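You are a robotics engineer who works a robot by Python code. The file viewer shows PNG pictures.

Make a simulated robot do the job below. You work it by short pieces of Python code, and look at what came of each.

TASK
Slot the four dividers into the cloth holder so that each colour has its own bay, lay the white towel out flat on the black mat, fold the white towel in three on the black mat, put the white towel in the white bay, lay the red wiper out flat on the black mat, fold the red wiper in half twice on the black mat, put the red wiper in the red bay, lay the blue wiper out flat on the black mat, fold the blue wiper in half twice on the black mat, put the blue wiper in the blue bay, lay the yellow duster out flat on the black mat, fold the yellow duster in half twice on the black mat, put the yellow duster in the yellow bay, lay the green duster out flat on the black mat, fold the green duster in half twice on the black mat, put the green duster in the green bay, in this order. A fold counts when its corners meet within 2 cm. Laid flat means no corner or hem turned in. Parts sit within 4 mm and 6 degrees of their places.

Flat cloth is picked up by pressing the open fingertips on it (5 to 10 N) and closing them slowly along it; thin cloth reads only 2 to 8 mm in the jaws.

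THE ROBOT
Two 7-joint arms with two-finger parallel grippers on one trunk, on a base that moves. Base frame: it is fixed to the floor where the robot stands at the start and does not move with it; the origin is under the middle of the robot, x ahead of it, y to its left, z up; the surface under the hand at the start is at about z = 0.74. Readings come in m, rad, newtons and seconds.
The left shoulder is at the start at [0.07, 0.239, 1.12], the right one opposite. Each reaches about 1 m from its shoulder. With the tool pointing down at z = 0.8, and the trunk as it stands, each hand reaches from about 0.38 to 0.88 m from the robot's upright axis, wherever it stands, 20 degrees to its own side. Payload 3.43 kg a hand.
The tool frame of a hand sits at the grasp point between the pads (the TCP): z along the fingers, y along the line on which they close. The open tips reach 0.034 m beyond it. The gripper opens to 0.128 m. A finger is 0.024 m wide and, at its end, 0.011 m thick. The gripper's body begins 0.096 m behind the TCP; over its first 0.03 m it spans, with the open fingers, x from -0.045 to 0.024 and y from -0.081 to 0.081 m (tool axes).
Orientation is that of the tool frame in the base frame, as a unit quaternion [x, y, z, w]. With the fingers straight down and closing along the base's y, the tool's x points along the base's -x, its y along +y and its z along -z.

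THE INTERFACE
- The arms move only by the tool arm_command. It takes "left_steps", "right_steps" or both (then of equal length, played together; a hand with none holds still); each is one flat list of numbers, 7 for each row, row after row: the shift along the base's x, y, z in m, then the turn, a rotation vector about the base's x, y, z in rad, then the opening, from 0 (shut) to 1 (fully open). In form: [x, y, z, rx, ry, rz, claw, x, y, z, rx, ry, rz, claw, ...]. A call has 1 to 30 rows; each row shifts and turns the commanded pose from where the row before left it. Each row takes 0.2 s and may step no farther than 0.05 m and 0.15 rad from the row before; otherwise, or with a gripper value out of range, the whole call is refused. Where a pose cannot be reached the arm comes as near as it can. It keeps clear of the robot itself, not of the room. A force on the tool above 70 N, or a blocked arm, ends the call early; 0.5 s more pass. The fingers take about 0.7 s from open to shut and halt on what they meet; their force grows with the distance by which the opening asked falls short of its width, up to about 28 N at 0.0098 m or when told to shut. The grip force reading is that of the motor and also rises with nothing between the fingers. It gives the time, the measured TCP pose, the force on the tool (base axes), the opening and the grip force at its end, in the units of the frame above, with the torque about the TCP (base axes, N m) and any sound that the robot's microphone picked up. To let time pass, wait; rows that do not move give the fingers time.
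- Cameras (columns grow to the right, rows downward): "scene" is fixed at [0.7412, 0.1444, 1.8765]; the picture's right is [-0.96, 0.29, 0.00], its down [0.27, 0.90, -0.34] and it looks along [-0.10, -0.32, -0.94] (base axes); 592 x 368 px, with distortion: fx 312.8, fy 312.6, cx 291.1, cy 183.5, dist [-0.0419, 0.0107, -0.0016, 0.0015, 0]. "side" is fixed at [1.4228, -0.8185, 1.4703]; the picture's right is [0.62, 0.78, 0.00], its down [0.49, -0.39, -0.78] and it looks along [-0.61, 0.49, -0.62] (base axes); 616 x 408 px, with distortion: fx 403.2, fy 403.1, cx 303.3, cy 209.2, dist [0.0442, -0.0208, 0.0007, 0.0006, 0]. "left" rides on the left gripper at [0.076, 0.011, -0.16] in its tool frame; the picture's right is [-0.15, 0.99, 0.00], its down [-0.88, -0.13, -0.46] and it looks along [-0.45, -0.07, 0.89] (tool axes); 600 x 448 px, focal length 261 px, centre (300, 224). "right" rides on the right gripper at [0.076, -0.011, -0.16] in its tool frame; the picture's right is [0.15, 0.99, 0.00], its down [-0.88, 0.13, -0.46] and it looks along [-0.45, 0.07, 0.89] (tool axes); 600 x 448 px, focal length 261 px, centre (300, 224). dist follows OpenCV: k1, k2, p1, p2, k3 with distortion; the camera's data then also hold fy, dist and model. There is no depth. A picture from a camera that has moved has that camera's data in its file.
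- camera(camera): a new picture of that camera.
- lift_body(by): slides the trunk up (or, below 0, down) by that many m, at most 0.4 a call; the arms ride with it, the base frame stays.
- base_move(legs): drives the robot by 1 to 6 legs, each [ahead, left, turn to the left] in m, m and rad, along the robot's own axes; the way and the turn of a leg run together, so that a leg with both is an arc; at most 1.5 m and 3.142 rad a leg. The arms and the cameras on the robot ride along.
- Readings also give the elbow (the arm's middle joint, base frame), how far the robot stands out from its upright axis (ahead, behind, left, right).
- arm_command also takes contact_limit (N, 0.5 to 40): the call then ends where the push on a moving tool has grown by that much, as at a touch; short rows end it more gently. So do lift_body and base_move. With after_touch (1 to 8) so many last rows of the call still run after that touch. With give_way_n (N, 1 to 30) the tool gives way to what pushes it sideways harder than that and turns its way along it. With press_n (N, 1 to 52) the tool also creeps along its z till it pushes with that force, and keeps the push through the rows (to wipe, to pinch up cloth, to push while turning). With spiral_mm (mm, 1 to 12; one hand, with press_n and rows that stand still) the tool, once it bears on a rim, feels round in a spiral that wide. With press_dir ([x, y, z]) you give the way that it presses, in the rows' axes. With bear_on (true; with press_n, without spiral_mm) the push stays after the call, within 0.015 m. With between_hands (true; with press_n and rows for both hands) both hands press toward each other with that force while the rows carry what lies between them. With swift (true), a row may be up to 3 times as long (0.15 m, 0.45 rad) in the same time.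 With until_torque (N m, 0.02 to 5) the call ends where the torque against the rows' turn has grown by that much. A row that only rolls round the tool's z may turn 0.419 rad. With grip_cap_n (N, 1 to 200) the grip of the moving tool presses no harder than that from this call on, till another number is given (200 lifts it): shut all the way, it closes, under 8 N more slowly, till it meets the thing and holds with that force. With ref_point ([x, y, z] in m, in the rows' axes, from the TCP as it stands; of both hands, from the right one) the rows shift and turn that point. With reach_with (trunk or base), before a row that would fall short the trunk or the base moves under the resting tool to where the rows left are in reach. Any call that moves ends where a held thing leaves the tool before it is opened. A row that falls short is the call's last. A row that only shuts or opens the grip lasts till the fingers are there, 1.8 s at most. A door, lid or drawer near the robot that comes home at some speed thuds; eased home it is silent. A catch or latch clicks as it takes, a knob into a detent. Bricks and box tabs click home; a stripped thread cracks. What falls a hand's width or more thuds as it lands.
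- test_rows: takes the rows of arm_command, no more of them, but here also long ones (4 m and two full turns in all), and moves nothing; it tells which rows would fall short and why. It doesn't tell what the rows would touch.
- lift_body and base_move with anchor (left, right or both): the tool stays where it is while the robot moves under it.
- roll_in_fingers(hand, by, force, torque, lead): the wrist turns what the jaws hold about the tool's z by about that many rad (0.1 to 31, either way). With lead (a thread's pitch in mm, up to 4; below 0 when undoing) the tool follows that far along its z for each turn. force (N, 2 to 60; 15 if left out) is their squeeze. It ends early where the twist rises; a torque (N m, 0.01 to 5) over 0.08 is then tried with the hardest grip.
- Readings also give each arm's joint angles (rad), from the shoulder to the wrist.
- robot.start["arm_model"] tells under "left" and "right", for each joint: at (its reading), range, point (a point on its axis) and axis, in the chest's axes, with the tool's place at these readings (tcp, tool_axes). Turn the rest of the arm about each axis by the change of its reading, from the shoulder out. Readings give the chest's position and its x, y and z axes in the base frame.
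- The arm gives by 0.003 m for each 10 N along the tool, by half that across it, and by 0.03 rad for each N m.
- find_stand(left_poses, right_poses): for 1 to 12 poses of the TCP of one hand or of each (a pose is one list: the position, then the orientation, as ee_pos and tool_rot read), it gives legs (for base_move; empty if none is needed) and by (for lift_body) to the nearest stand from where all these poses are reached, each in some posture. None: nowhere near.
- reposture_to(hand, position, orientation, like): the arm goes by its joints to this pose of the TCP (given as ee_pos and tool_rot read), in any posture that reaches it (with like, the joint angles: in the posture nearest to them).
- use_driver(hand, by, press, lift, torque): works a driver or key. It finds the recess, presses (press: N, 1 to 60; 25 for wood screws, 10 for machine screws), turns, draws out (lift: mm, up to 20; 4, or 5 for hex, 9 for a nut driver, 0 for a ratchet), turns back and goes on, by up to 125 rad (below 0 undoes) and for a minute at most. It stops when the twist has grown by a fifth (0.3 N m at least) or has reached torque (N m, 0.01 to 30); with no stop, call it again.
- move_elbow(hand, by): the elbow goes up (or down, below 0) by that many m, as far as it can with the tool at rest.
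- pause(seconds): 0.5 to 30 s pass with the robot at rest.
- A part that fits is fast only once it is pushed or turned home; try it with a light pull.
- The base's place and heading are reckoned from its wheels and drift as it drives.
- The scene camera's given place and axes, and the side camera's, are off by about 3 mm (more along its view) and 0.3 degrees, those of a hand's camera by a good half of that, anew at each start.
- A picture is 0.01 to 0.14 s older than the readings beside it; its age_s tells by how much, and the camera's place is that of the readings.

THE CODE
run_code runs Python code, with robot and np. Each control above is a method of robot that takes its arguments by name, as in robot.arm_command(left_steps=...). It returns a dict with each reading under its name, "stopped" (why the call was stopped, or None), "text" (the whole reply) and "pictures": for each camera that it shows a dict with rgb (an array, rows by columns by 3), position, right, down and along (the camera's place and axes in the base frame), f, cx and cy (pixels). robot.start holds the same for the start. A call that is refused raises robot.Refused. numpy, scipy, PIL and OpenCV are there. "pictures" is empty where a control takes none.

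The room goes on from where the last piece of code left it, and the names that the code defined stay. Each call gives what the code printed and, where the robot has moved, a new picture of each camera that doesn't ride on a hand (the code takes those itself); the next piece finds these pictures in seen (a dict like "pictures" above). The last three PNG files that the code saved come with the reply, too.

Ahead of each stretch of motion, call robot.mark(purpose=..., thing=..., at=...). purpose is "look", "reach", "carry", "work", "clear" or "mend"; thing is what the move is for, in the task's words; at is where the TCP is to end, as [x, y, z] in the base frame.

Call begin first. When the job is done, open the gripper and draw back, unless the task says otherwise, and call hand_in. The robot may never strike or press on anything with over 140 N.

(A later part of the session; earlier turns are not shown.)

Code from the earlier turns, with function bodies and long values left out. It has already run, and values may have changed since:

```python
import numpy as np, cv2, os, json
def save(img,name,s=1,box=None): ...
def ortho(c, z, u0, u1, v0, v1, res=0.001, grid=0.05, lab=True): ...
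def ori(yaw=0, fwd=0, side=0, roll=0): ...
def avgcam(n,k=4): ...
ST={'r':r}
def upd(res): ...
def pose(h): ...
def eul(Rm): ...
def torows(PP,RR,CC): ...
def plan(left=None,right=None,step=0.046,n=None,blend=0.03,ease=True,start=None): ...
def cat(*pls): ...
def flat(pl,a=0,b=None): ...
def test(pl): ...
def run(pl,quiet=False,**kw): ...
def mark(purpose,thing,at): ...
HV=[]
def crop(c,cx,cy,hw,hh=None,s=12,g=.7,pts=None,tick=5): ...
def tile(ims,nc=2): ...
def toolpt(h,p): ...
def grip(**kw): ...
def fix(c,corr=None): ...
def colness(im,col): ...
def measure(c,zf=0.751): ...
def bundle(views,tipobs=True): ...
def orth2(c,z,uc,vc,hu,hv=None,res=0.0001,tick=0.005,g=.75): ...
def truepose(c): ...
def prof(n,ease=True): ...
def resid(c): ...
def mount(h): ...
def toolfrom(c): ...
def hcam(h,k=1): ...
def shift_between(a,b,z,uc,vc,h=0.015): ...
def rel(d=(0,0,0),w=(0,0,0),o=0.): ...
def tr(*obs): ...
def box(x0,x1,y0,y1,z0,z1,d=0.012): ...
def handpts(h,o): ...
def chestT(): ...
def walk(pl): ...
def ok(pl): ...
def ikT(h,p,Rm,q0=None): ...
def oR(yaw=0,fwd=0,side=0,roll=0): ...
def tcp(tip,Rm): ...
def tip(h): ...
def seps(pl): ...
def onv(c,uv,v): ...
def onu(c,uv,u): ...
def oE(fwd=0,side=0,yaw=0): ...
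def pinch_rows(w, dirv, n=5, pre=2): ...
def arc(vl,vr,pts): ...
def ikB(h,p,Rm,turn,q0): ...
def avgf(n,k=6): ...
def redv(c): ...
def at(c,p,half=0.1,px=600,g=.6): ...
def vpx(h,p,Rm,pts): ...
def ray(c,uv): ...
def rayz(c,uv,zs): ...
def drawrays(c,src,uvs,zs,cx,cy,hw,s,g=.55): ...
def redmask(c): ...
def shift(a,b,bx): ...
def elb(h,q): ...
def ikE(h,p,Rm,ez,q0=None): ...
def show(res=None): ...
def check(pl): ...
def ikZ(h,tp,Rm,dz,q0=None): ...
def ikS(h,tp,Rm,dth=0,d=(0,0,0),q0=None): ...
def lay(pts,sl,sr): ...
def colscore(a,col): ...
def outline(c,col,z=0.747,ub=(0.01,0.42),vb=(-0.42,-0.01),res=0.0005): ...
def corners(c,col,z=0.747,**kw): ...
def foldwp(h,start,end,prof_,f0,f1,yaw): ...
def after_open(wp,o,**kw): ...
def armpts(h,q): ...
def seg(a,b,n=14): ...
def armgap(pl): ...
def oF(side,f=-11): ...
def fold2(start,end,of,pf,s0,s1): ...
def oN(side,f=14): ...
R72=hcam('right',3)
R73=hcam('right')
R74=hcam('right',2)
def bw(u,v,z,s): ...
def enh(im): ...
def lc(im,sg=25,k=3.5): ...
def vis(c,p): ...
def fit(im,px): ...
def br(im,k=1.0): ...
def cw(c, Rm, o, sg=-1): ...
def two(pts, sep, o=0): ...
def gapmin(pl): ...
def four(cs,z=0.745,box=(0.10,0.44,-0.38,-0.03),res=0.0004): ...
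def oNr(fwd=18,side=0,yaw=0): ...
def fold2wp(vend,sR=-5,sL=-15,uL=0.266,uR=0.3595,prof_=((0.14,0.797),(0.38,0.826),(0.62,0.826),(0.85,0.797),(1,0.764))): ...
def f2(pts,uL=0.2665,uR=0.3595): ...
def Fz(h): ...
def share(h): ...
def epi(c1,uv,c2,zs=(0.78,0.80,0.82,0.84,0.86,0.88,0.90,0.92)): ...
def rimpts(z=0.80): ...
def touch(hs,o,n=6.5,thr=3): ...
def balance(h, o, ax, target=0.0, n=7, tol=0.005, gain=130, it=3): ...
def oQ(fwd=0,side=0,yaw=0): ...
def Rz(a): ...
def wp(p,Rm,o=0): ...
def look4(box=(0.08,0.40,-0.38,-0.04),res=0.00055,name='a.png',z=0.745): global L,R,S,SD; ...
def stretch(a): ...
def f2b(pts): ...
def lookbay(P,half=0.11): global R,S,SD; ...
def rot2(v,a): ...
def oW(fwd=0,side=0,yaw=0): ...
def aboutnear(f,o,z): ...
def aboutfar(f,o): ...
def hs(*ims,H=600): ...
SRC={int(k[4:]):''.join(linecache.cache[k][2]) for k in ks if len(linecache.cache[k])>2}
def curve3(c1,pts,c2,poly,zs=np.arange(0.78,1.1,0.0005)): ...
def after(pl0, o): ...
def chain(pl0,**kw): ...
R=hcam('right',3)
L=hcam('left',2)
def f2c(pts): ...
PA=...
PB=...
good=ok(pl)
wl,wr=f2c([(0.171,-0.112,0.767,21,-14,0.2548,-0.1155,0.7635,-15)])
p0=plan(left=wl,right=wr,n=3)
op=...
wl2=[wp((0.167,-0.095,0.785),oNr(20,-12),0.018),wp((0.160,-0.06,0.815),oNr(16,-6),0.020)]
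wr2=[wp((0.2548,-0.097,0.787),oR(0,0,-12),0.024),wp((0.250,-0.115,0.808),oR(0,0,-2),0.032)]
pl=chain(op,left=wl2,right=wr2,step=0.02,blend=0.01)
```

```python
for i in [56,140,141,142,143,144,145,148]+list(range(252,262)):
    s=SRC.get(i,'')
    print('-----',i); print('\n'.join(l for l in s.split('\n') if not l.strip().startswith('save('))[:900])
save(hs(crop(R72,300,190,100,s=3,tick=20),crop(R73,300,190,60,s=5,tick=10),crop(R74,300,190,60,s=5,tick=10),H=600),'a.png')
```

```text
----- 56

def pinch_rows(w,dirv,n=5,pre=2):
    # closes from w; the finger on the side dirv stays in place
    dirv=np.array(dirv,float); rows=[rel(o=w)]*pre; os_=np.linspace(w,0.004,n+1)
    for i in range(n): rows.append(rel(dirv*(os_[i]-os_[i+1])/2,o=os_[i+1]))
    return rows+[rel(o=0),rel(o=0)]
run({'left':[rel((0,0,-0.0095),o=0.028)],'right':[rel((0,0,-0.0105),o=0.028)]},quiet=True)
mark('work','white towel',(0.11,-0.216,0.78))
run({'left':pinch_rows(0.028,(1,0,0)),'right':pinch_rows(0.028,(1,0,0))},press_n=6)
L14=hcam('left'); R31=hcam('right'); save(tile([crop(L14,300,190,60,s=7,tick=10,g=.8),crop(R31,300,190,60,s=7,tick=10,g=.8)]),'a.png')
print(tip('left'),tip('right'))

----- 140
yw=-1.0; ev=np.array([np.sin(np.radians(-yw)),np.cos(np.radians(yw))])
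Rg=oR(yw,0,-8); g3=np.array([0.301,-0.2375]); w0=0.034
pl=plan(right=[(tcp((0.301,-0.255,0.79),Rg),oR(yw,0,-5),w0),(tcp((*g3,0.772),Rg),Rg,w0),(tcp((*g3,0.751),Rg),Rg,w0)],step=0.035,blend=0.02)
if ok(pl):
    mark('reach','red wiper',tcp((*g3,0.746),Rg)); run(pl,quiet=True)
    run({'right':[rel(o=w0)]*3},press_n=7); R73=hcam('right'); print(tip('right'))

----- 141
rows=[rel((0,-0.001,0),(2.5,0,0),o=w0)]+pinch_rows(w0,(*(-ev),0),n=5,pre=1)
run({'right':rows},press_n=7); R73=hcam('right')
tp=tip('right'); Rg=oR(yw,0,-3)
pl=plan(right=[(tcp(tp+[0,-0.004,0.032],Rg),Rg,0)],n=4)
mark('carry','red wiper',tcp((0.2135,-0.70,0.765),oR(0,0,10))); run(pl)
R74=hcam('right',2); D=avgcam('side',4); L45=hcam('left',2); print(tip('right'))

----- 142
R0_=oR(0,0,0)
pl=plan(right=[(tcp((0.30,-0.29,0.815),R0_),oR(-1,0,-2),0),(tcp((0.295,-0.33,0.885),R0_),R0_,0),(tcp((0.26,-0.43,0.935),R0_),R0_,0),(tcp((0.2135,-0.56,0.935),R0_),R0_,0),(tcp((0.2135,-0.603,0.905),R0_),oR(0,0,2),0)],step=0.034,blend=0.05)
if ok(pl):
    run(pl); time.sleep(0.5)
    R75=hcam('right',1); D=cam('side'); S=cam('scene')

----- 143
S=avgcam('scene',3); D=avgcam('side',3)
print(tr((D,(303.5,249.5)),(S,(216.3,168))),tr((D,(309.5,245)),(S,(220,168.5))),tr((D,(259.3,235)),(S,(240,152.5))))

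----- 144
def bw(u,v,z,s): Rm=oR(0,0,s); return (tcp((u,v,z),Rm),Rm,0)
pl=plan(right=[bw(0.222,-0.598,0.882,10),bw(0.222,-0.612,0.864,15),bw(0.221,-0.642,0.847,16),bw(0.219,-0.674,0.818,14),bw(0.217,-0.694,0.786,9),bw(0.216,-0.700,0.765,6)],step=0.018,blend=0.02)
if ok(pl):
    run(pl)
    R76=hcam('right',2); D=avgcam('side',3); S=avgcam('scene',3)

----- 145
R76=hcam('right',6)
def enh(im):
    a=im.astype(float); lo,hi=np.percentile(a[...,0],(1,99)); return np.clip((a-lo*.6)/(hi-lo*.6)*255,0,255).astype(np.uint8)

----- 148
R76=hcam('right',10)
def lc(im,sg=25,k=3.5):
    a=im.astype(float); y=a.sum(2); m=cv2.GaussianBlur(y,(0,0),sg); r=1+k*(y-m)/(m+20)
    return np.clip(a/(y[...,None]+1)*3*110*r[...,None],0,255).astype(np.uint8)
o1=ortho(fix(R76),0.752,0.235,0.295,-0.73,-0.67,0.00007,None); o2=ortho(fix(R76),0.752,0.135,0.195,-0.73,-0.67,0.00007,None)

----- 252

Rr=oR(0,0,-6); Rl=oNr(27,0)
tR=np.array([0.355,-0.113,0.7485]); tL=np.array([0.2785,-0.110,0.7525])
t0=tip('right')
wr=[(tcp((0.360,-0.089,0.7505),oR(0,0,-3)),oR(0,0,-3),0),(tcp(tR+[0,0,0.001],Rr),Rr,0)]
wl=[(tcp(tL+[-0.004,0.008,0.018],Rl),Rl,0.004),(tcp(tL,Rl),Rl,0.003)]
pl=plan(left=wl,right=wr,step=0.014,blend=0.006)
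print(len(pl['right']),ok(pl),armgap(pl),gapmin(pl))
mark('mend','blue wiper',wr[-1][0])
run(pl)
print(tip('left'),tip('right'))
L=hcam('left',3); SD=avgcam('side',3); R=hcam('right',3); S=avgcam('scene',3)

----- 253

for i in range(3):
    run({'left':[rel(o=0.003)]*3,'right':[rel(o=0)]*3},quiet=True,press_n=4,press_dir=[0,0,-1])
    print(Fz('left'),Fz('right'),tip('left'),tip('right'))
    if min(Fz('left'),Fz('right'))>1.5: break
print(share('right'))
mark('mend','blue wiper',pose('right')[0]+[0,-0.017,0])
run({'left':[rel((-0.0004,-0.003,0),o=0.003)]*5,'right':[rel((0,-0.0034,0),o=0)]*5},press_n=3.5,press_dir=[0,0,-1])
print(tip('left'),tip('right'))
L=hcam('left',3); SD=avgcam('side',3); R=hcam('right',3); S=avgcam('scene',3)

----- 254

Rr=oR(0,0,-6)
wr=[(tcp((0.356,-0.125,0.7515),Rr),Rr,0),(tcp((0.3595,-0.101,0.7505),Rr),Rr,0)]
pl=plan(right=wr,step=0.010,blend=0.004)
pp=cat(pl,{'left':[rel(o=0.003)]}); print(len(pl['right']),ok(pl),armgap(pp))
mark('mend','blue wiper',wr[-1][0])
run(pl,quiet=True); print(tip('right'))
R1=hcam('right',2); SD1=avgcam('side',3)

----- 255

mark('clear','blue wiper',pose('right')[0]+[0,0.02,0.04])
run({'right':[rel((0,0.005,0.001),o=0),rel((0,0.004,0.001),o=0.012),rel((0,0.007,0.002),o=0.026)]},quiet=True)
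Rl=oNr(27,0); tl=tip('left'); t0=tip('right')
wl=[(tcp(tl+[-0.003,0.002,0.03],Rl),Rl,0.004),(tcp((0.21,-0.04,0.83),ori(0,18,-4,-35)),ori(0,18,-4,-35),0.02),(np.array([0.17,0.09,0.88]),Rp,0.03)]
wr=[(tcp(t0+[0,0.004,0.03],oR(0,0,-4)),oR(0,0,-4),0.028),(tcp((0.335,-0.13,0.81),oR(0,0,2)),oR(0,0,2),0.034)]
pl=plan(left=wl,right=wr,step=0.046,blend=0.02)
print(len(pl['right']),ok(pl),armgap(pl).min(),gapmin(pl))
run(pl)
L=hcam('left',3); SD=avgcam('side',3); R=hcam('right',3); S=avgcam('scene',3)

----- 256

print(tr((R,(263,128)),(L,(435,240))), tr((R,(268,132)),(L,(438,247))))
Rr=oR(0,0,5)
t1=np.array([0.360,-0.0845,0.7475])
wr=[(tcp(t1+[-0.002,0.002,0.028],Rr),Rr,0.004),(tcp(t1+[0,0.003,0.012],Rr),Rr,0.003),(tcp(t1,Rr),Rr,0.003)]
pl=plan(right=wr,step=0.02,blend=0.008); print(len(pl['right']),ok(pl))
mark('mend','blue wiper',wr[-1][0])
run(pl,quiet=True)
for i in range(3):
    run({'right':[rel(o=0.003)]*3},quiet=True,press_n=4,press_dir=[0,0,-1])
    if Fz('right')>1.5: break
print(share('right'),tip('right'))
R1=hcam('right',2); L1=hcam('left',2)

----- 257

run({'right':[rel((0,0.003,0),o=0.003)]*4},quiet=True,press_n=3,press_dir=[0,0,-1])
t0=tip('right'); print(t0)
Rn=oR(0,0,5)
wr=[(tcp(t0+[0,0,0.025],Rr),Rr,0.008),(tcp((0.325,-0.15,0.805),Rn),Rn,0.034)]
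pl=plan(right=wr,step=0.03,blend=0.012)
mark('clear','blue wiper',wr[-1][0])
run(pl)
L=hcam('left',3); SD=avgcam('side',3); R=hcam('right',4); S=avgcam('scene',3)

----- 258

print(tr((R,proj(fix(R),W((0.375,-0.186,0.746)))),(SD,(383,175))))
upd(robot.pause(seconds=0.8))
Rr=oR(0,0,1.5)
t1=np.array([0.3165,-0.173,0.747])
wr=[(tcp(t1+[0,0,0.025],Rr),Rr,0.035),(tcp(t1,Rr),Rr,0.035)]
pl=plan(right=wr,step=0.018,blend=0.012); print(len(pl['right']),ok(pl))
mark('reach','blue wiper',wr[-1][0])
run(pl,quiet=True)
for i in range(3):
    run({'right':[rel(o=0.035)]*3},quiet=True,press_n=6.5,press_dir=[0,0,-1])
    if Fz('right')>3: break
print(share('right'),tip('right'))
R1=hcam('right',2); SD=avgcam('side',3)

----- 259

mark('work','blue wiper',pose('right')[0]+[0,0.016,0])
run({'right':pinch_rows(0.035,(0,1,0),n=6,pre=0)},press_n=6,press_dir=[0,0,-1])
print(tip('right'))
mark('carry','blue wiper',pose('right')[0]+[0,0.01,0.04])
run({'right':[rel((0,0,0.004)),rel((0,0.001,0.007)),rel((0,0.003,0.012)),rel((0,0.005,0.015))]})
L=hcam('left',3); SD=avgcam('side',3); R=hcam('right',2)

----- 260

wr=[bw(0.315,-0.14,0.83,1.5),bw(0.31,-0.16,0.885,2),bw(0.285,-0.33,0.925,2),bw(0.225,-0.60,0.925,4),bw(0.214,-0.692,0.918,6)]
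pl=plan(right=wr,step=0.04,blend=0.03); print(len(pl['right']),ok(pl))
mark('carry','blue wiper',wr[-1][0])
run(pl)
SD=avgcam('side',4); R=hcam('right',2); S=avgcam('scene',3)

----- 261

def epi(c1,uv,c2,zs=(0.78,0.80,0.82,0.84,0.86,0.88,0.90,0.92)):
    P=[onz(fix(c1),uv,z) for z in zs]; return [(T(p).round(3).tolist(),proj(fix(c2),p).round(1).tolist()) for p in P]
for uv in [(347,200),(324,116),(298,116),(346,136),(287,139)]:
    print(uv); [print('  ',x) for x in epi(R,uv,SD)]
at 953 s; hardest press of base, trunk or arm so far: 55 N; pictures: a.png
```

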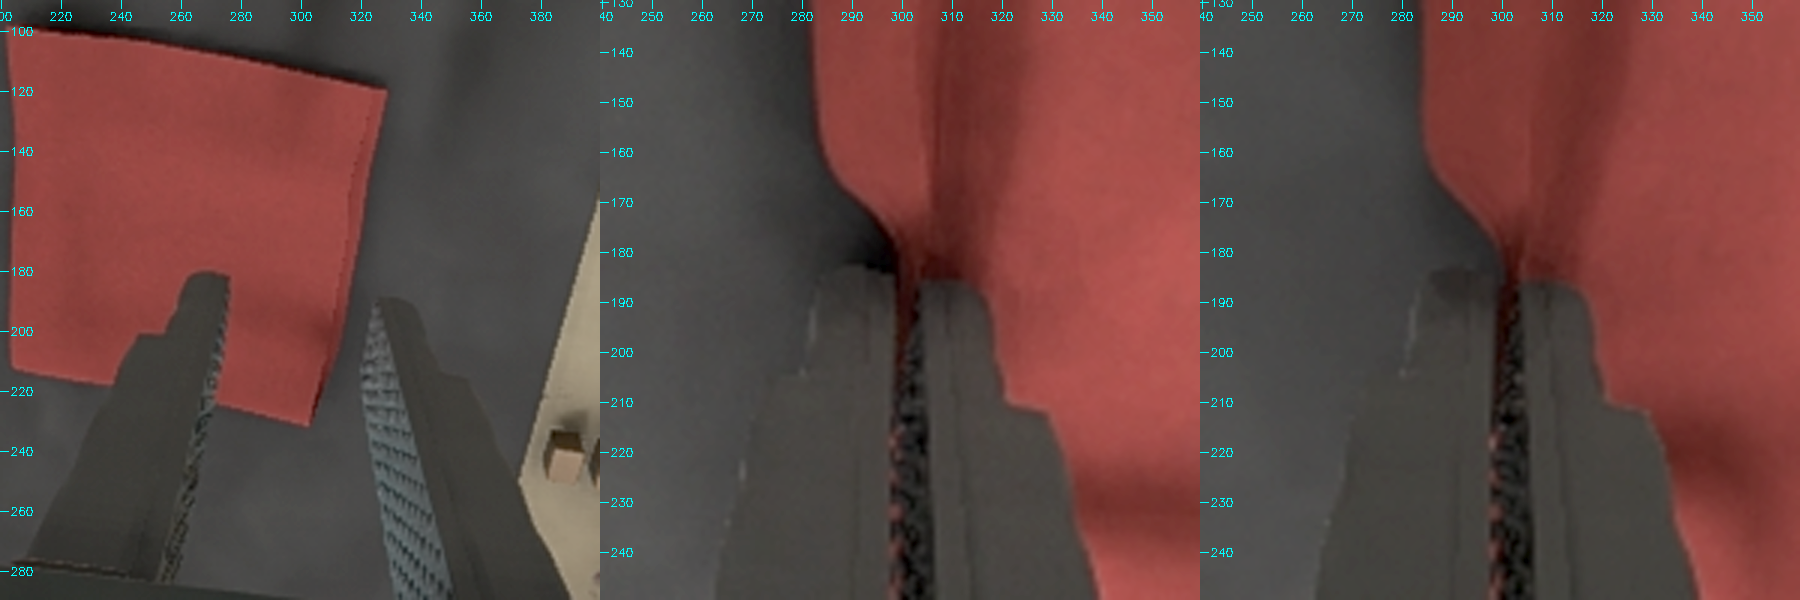

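```python
i73=[i for i,c in enumerate(HV) if c is R73][0]
for i in range(i73-3,i73+2):
    c=HV[i]; p,Rm=c['tool']; print(i,c['h'],(p+0.034*Rm[:,2]).round(4),Rm[:,2].round(3),c['open'])
save(hs(*[ortho(fix(HV[i]),0.748,0.23,0.38,-0.36,-0.19,0.0003,0.02) for i in (i73-2,i73-1,i73,i73+1)],H=430),'a.png')
```

```text
144 right [ 0.3048 -0.3362  0.763 ] [ 0.014  0.341 -0.94 ] 0.0021
145 right [ 0.3042 -0.3432  0.8213] [ 0.006  0.178 -0.984] 0.036
146 right [ 0.301  -0.2403  0.7449] [-0.003 -0.139 -0.99 ] 0.0338
147 right [ 0.3022 -0.2547  0.7441] [-0.007 -0.099 -0.995] 0.0027
148 right [ 0.3011 -0.2584  0.774 ] [-0.003 -0.055 -0.998] 0.0027
at 953 s; hardest press of base, trunk or arm so far: 55 N; pictures: a.png
```

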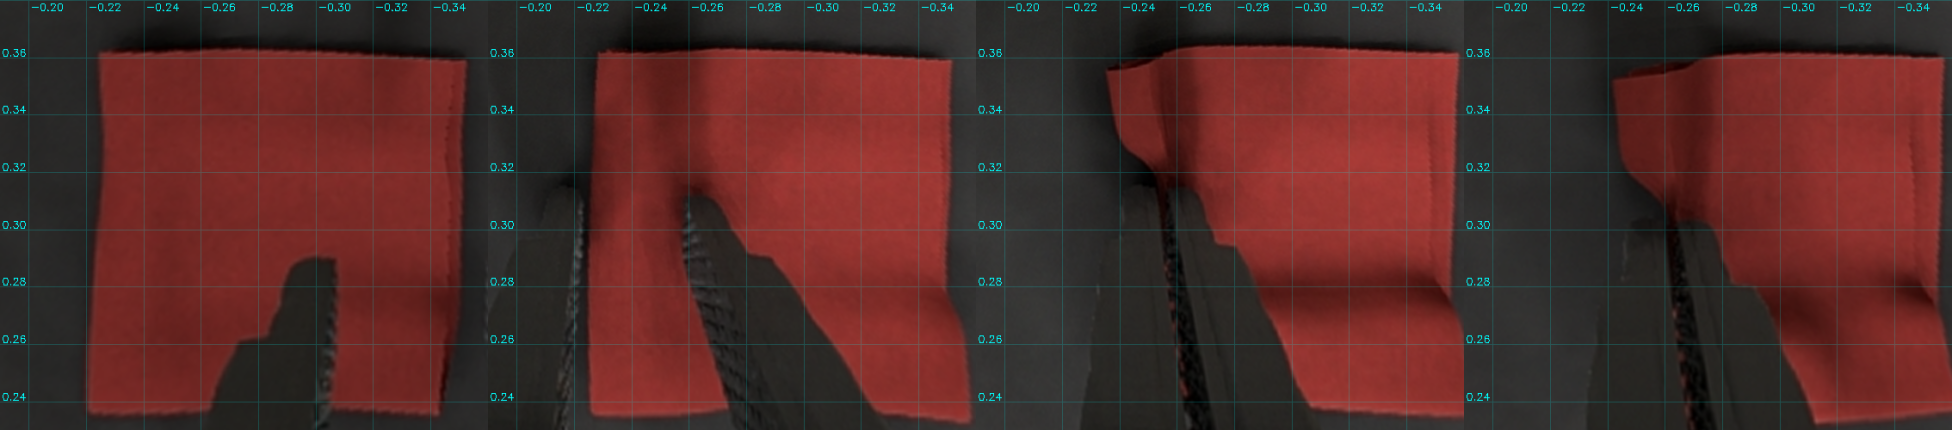

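```python
Rg=oR(3,0,7); w0=0.034
pl=plan(right=[wp((0.230,-0.18,0.80),oR(2,0,4),w0),wp((0.222,-0.2065,0.778),Rg,w0),wp((0.222,-0.2065,0.7515),Rg,w0)],step=0.032,blend=0.018)
pp=cat(pl,{'left':[rel(o=0.02)]}); print(gapmin(pp),armgap(pp).min())
if ok(pl):
    mark('reach','yellow duster',tcp((0.222,-0.2065,0.746),Rg)); run(pl,quiet=True)
    touch(['right'],w0,n=7,thr=4)
    look4(box=(0.13,0.32,-0.26,-0.06),res=0.0003,name='b.png',z=0.747); SD=avgcam('side',8)
    save(hs(crop(R,300,195,50,s=6,tick=10),at(SD,(0.22,-0.17,0.75),0.09,700),H=600),'a.png')
```

```text
0.012336494191337664 0.149
hands apart (0.012, 4) max u {'left': 0.173, 'right': 0.349} body z {'left': 0.924, 'right': 0.87} finger z {'left': 0.81, 'right': 0.748}
 | right elbow z>=1.17 margin (0.33, 2) q [ 1.76  0.22 -2.07  1.82 -1.47  0.97  1.47]
rows 6 | every row is in reach
right {'F': array([-0.8, -0.5,  7.5]), 'du': np.float64(0.0051), 'dv': np.float64(-0.0215)} [ 0.2232 -0.2079  0.7461]
at 956 s; hardest press of base, trunk or arm so far: 55 N; pictures: scene, side, b.png, a.png
```

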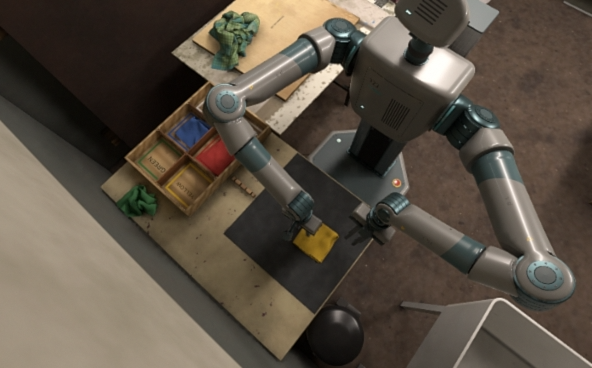

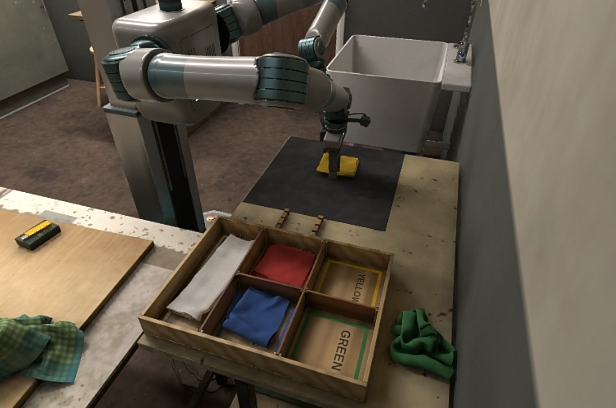

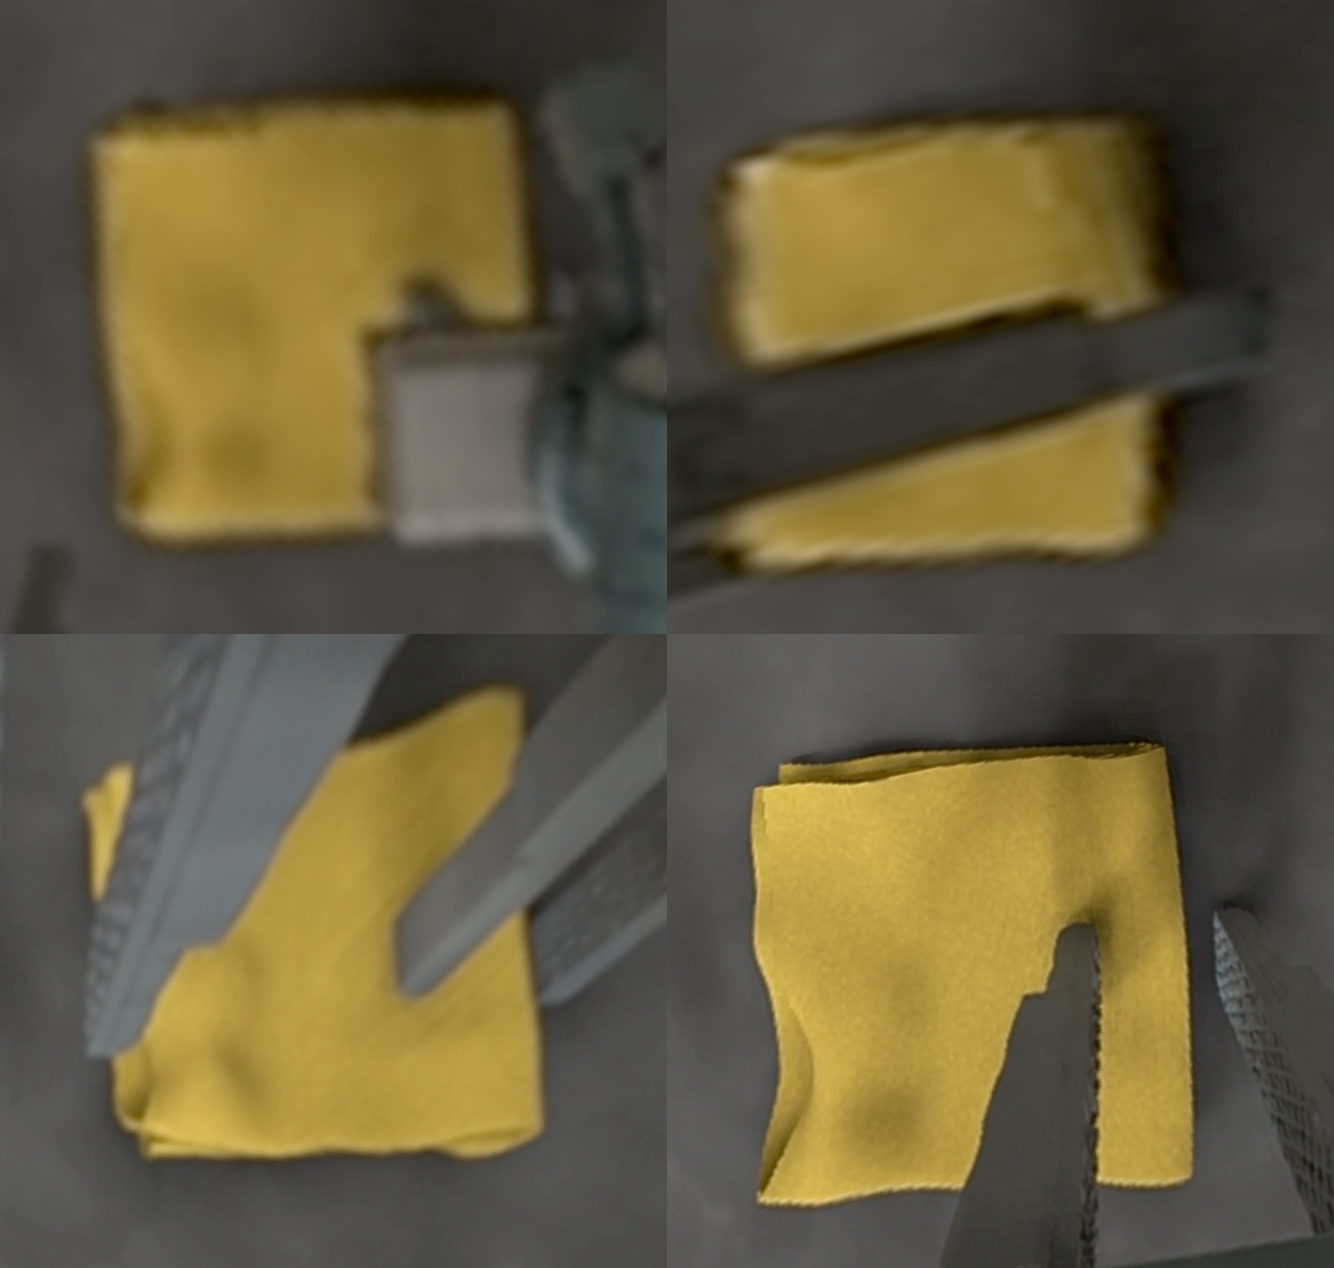

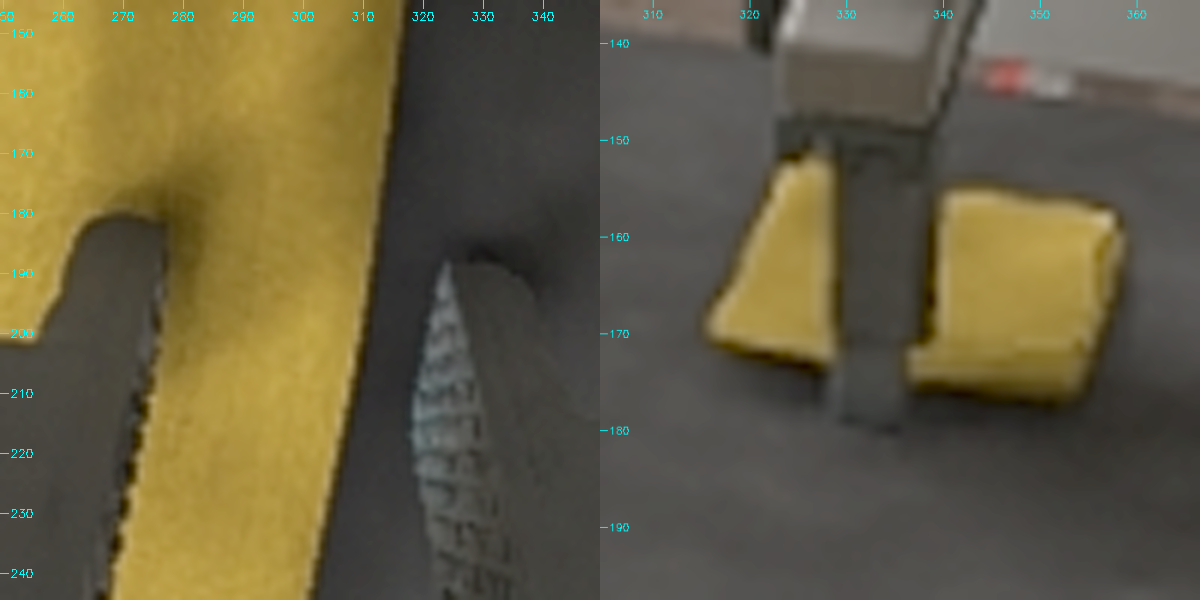

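```python
w=np.array([-1.8,0,0]); d=-np.cross(np.radians(w),[0,0,-0.034])
mark('work','yellow duster',pose('right')[0]+[0,0.019,0])
run({'right':[rel((0,0.002,0),o=w0),rel((0,0.002,0),o=w0),rel(d,w,w0),rel(o=w0),rel(o=w0)]},quiet=True,press_n=8,press_dir=[0,0,-1])
print(share('right'),tip('right'))
R=hcam('right',3)
save(hs(ortho(fix(R),0.747,0.14,0.30,-0.25,-0.07,0.00025,0.02),crop(R,300,195,50,s=6,tick=10),H=640),'a.png')
```

```text
{'F': array([-0.8, -3.6,  5.8]), 'du': np.float64(0.0043), 'dv': np.float64(-0.0265)} [ 0.2229 -0.2038  0.7442]
at 958 s; hardest press of base, trunk or arm so far: 55 N; pictures: scene, side, a.png
```

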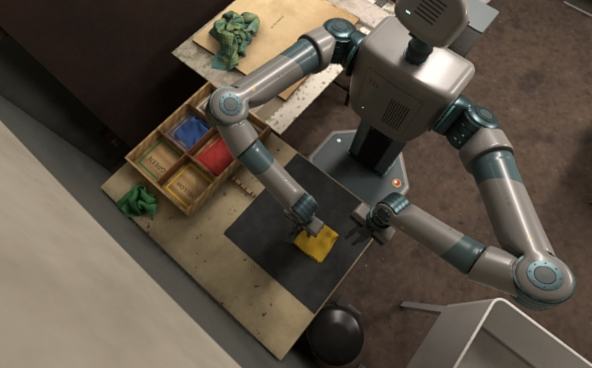

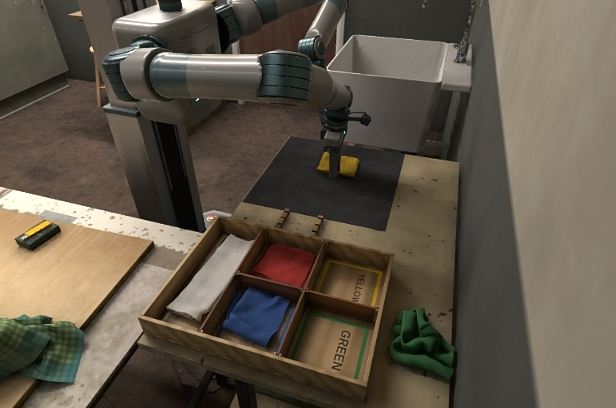

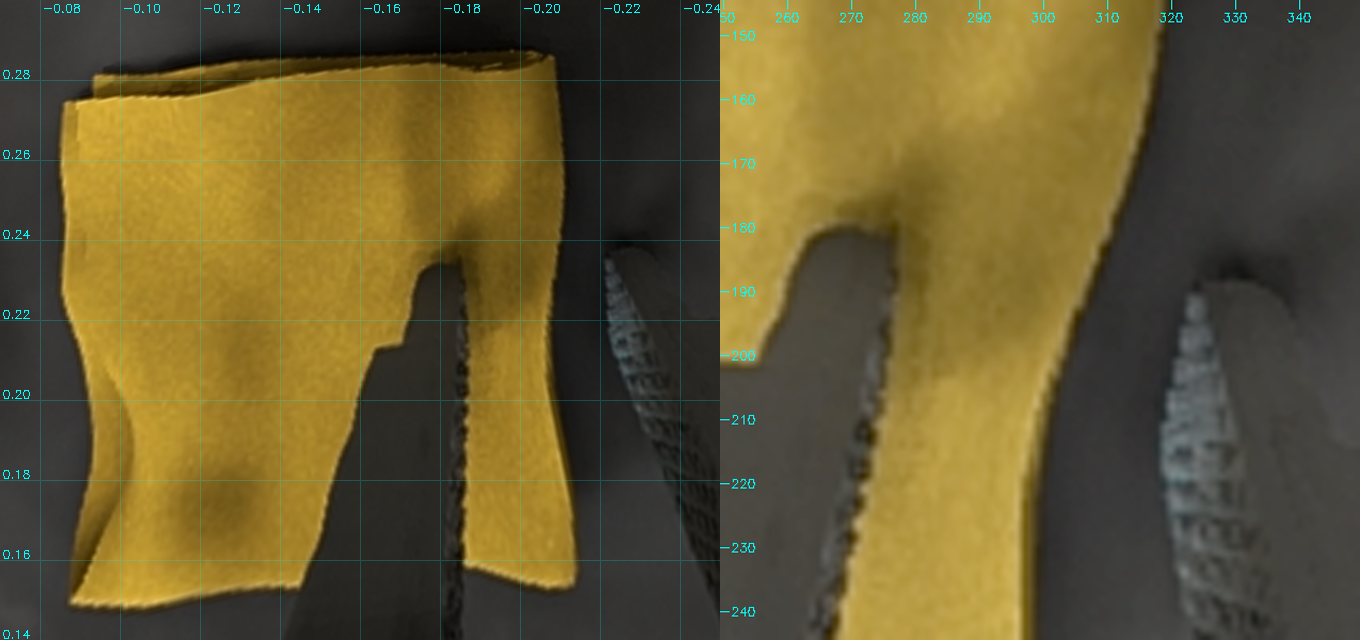

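```python
dv_=np.array([-np.sin(np.radians(3)),np.cos(np.radians(3)),0])
run({'right':pinch_rows(w0,dv_,n=6,pre=0)},quiet=True,press_n=7,press_dir=[0,0,-1])
print(ST['r']['right_opening'],share('right'),tip('right'))
look4(box=(0.13,0.32,-0.26,-0.06),res=0.0003,name='b.png',z=0.747); SD=avgcam('side',8)
save(hs(crop(R,300,195,50,s=6,tick=10),at(SD,(0.22,-0.17,0.75),0.09,700),H=600),'a.png')
```

```text
0.0076 {'F': array([ 1.2, -6.4,  8.7]), 'du': np.float64(0.0052), 'dv': np.float64(0.0116)} [ 0.2237 -0.1898  0.7463]
at 959 s; hardest press of base, trunk or arm so far: 55 N; pictures: scene, side, b.png, a.png
```

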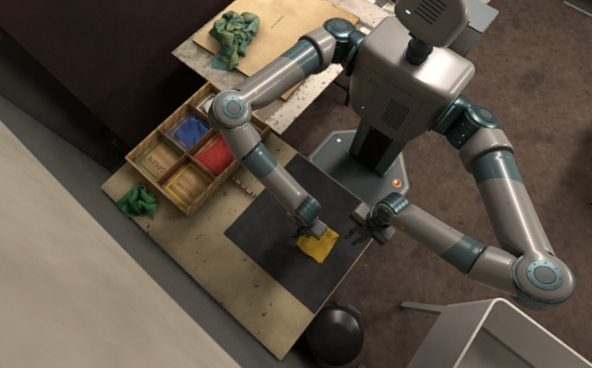

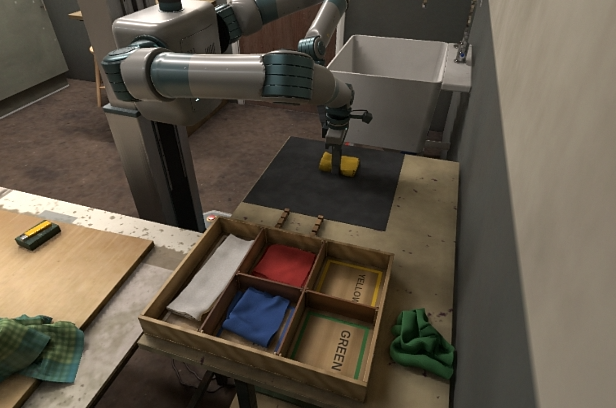

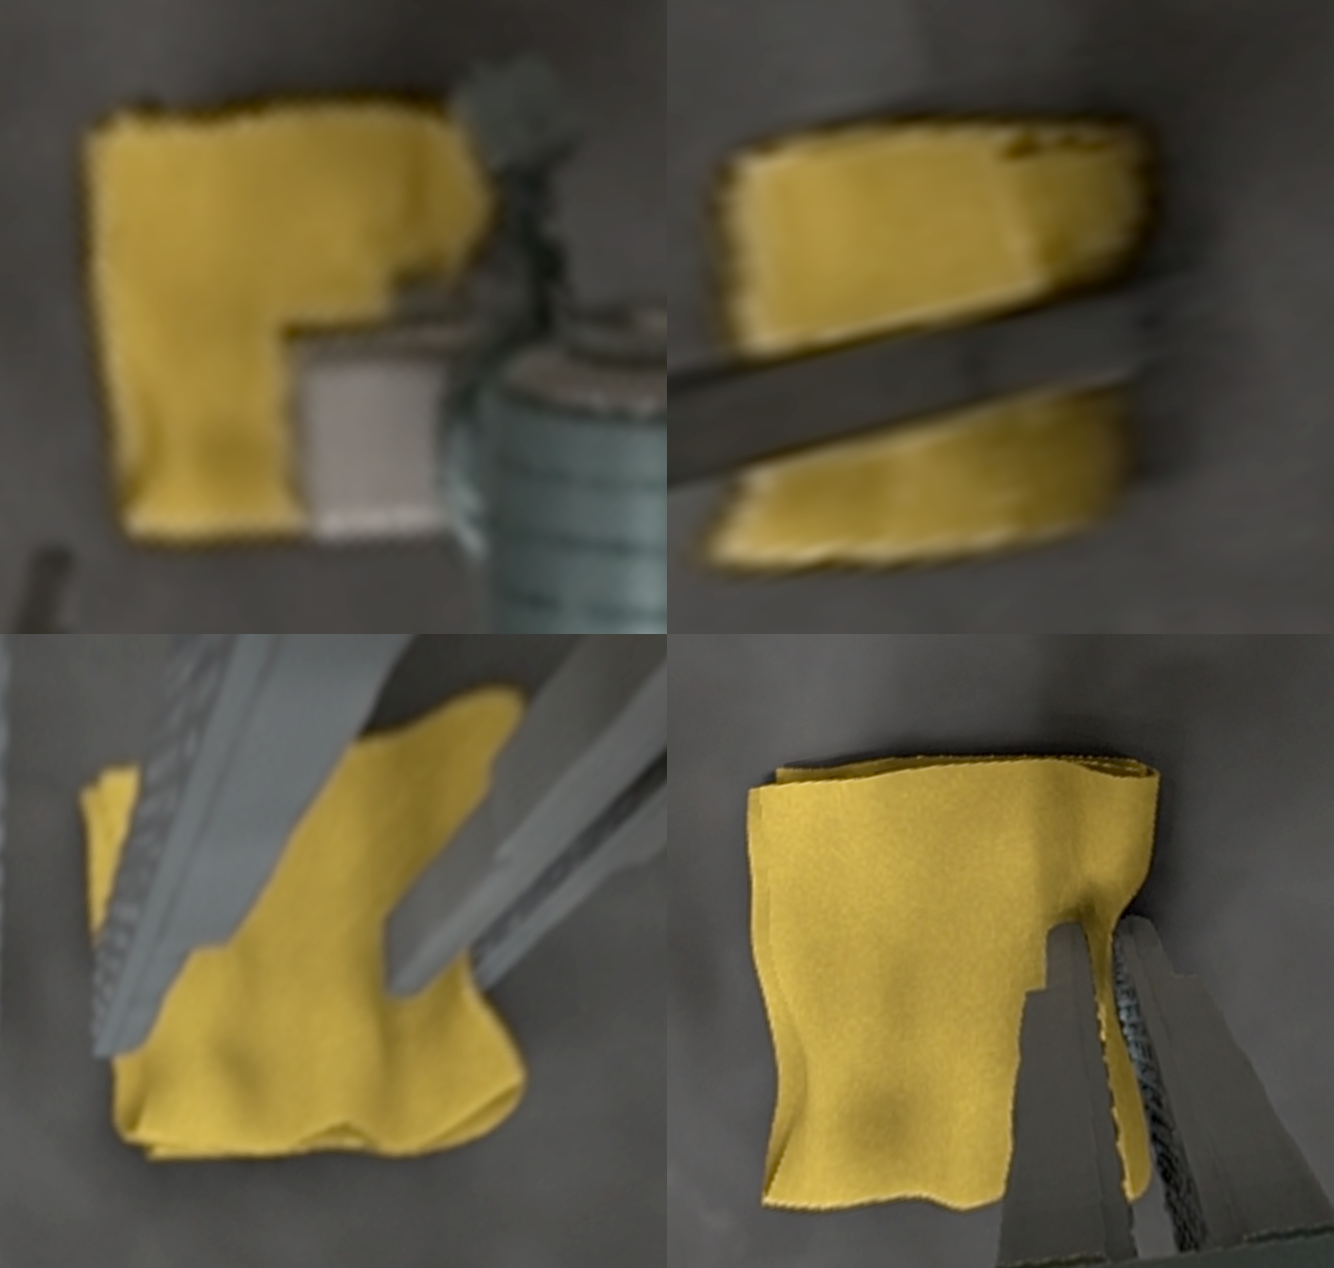

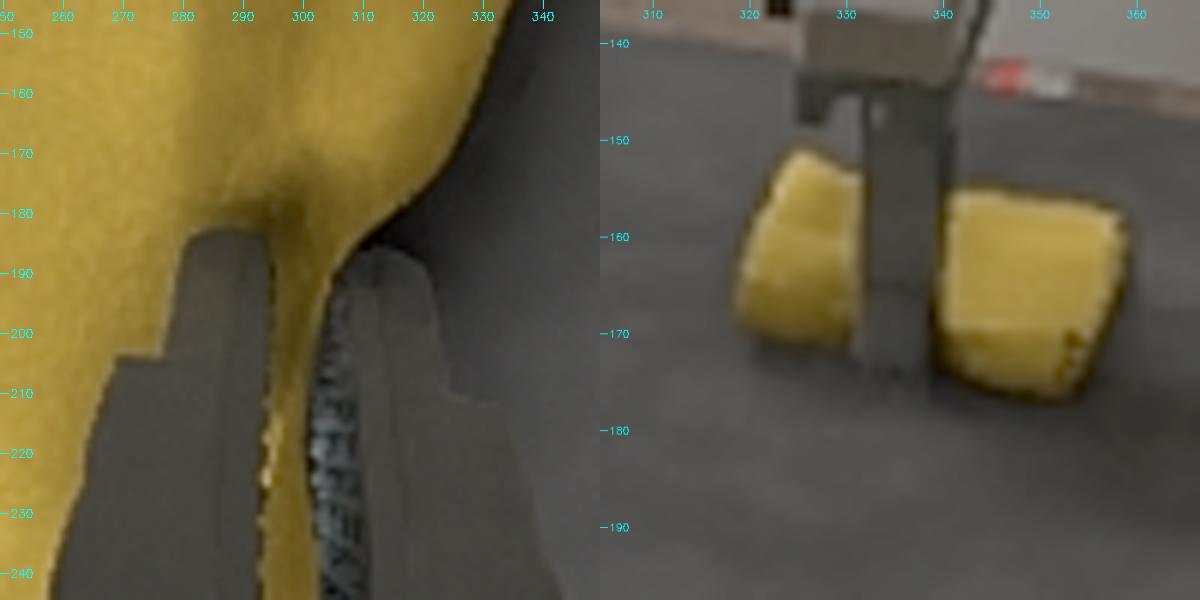

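```python
mark('carry','yellow duster',pose('right')[0]+[0,0.002,0.024])
run({'right':[rel((0,-0.001,0.002)),rel((0,-0.001,0.003)),rel((0,0,0.004)),rel((0,0.001,0.006)),rel((0,0.001,0.006)),rel((0,0.001,0.004))]},quiet=True)
print(ST['r']['right_opening'],share('right')['F'],tip('right'))
look4(box=(0.13,0.32,-0.26,-0.06),res=0.0003,name='b.png',z=0.747); SD=avgcam('side',8)
save(hs(crop(R,300,175,70,s=5,tick=10),crop(L,200,200,70,s=5,tick=10),at(SD,(0.22,-0.17,0.76),0.09,700),H=600),'a.png')
```

```text
0.0045 [0.1 0.2 0.1] [ 0.2231 -0.1858  0.7695]
at 961 s; hardest press of base, trunk or arm so far: 55 N; pictures: scene, side, b.png, a.png
```

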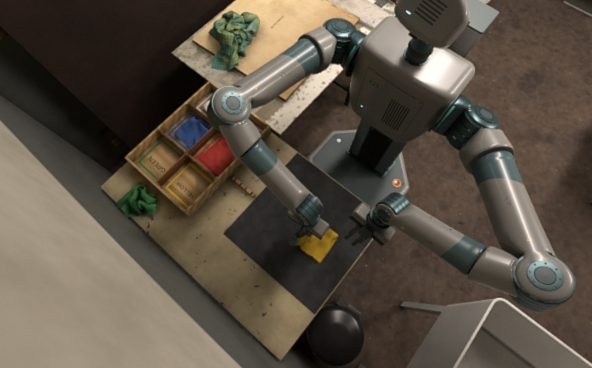

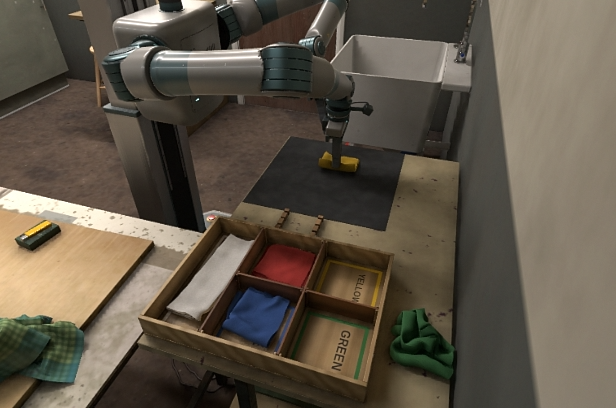

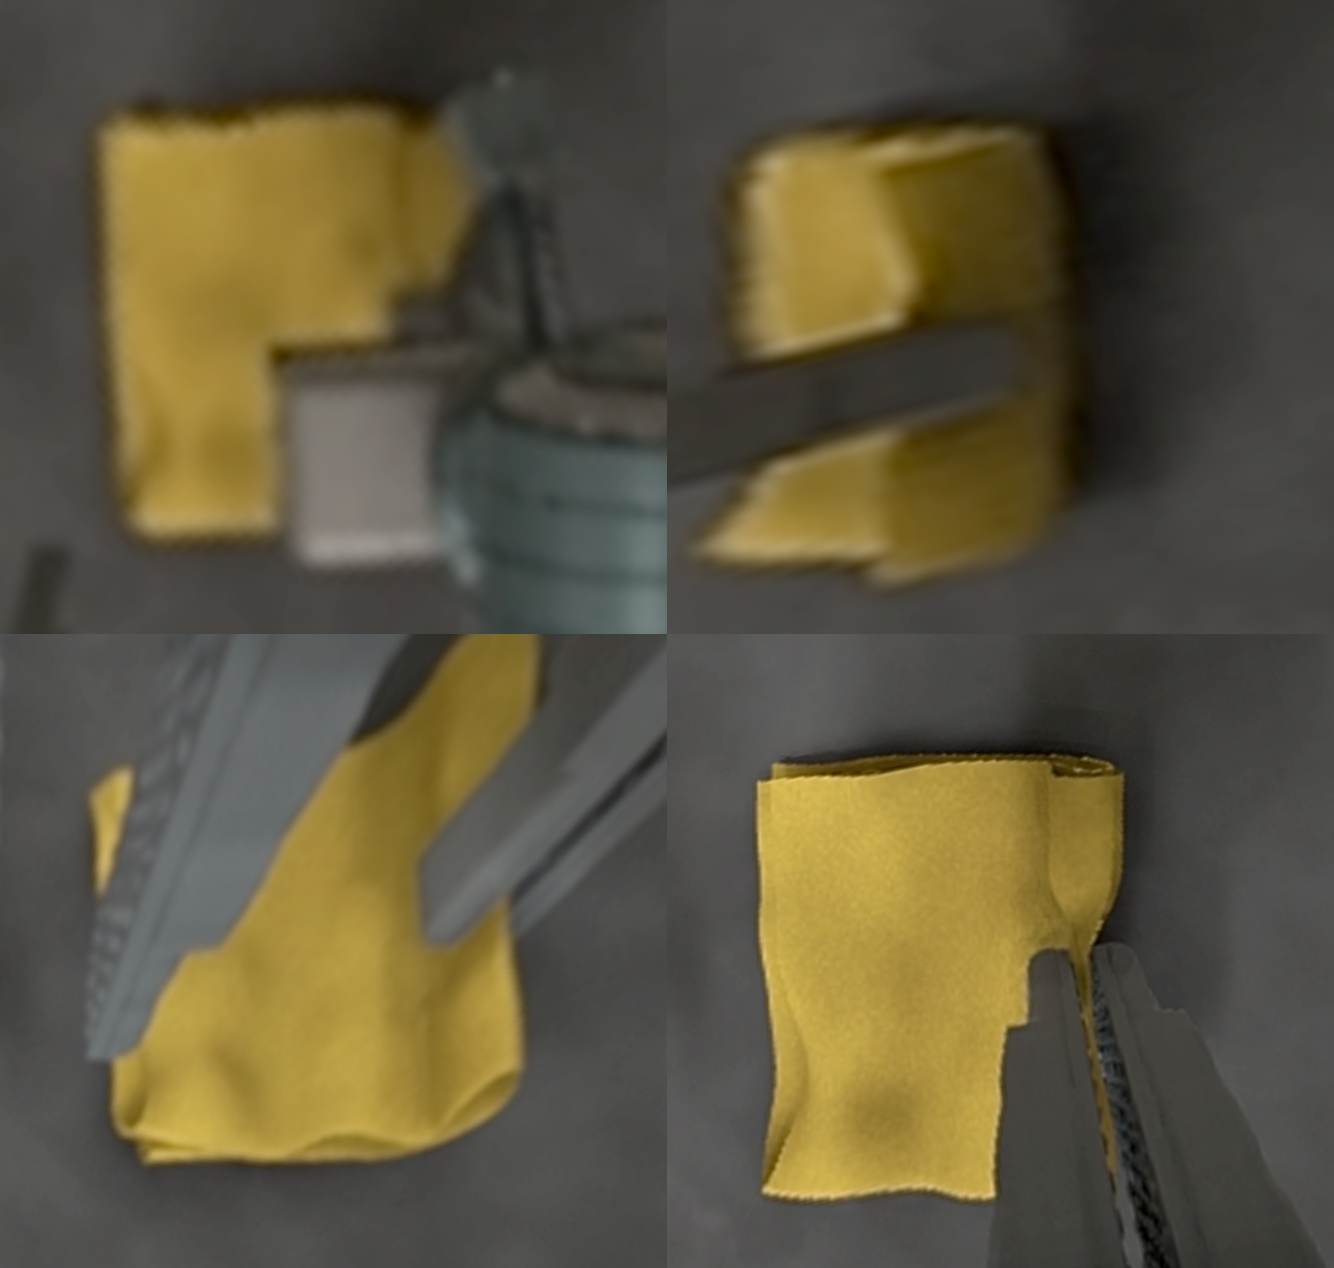

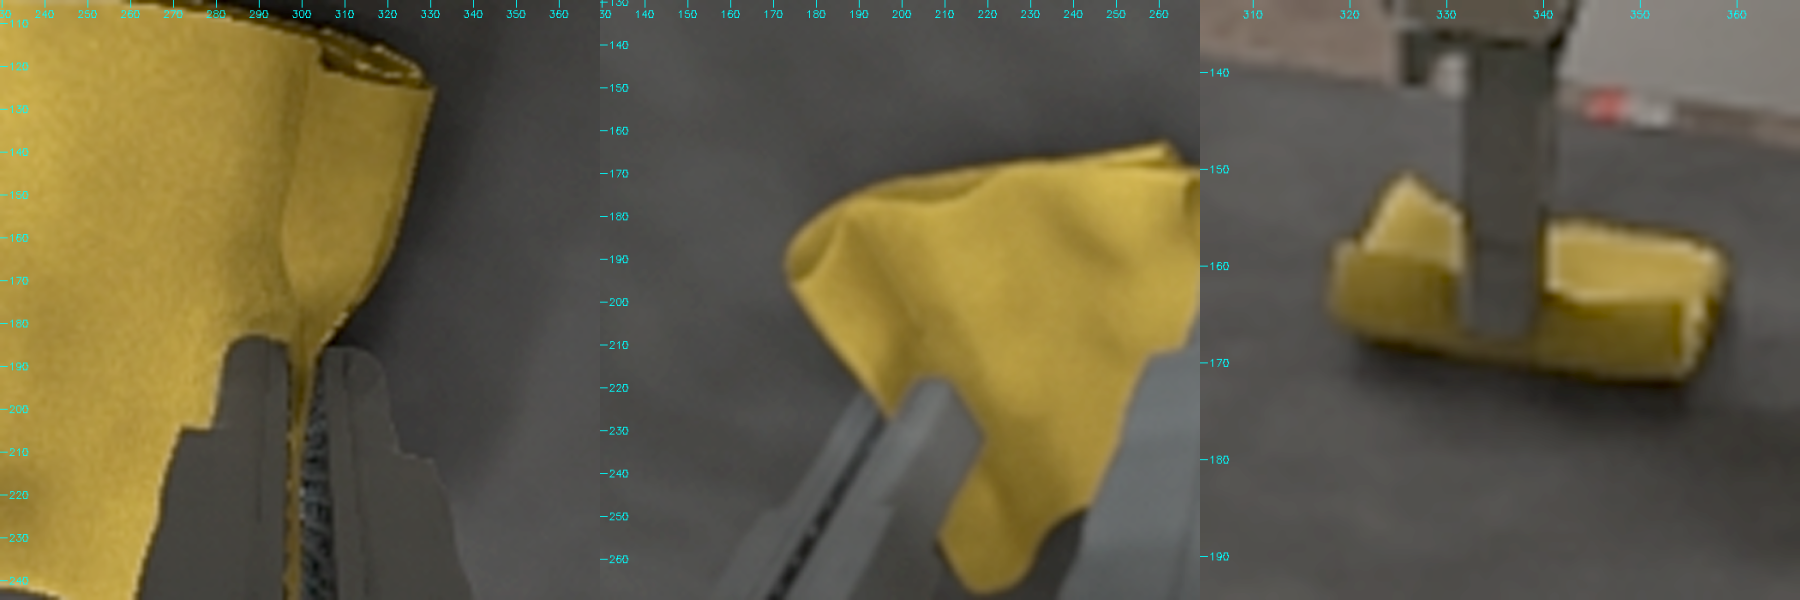

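```python
uY=0.376; vd=-0.5665
def bwy(u,v,z,s,yw=0): return wp((u,v,z),oR(yw,0,s))
wr=[bwy(0.224,-0.186,0.815,4,3),bwy(0.232,-0.20,0.872,3,2),bwy(0.28,-0.28,0.915,3,1),bwy(0.355,-0.385,0.925,4),bwy(uY,vd+0.12,0.920,5),bwy(uY,vd+0.05,0.888,7),bwy(uY,vd-0.005,0.858,12),bwy(uY,vd-0.045,0.835,16),bwy(uY,vd-0.067,0.819,17)]
pr=plan(right=wr,step=0.025,blend=0.025)
plf=plan(left=[wp((0.175,0.03,0.86),ori(0,14,-10,-30),0.022)],n=6)
pl=cat({**pr,**plf}); print(len(pl['right']),len(pl['left']),gapmin(pl),armgap(pl).min())
good=ok(pl)
```

```text
27 27 0.01115672316283358 0.194
hands apart (0.011, 0) max u {'left': 0.224, 'right': 0.476} body z {'left': 0.922, 'right': 0.891} finger z {'left': 0.809, 'right': 0.768}
 | right elbow z>=1.14 margin (0.55, 3) q [ 1.7   0.88 -1.91  1.23 -1.12  1.3   0.25] | left elbow z>=1.21 margin (0.06, 4) q [ 2.19  1.04 -2.31  2.38  1.46 -0.99  0.76]
rows 27 | every row is in reach
at 961 s; hardest press of base, trunk or arm so far: 55 N; pictures: scene, side
```

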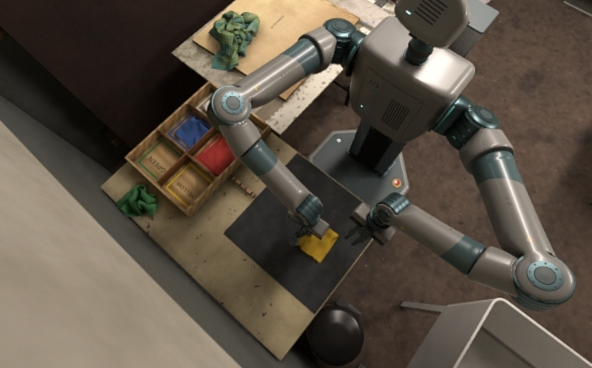

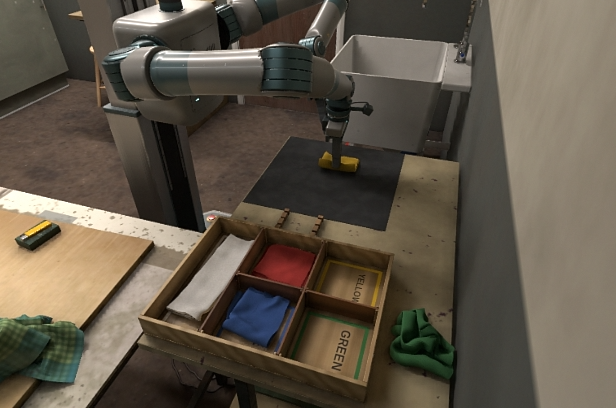

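```python
mark('carry','yellow duster',bwy(uY,vd-0.123,0.762,8)[0])
run(pl,quiet=True)
lookbay((0.376,-0.61,0.79))
```

```text
0.0046 [ 0.3766 -0.6348  0.8178] [ 0.3 -0.2  0.6] None
at 968 s; hardest press of base, trunk or arm so far: 55 N; pictures: scene, side, a.png
```

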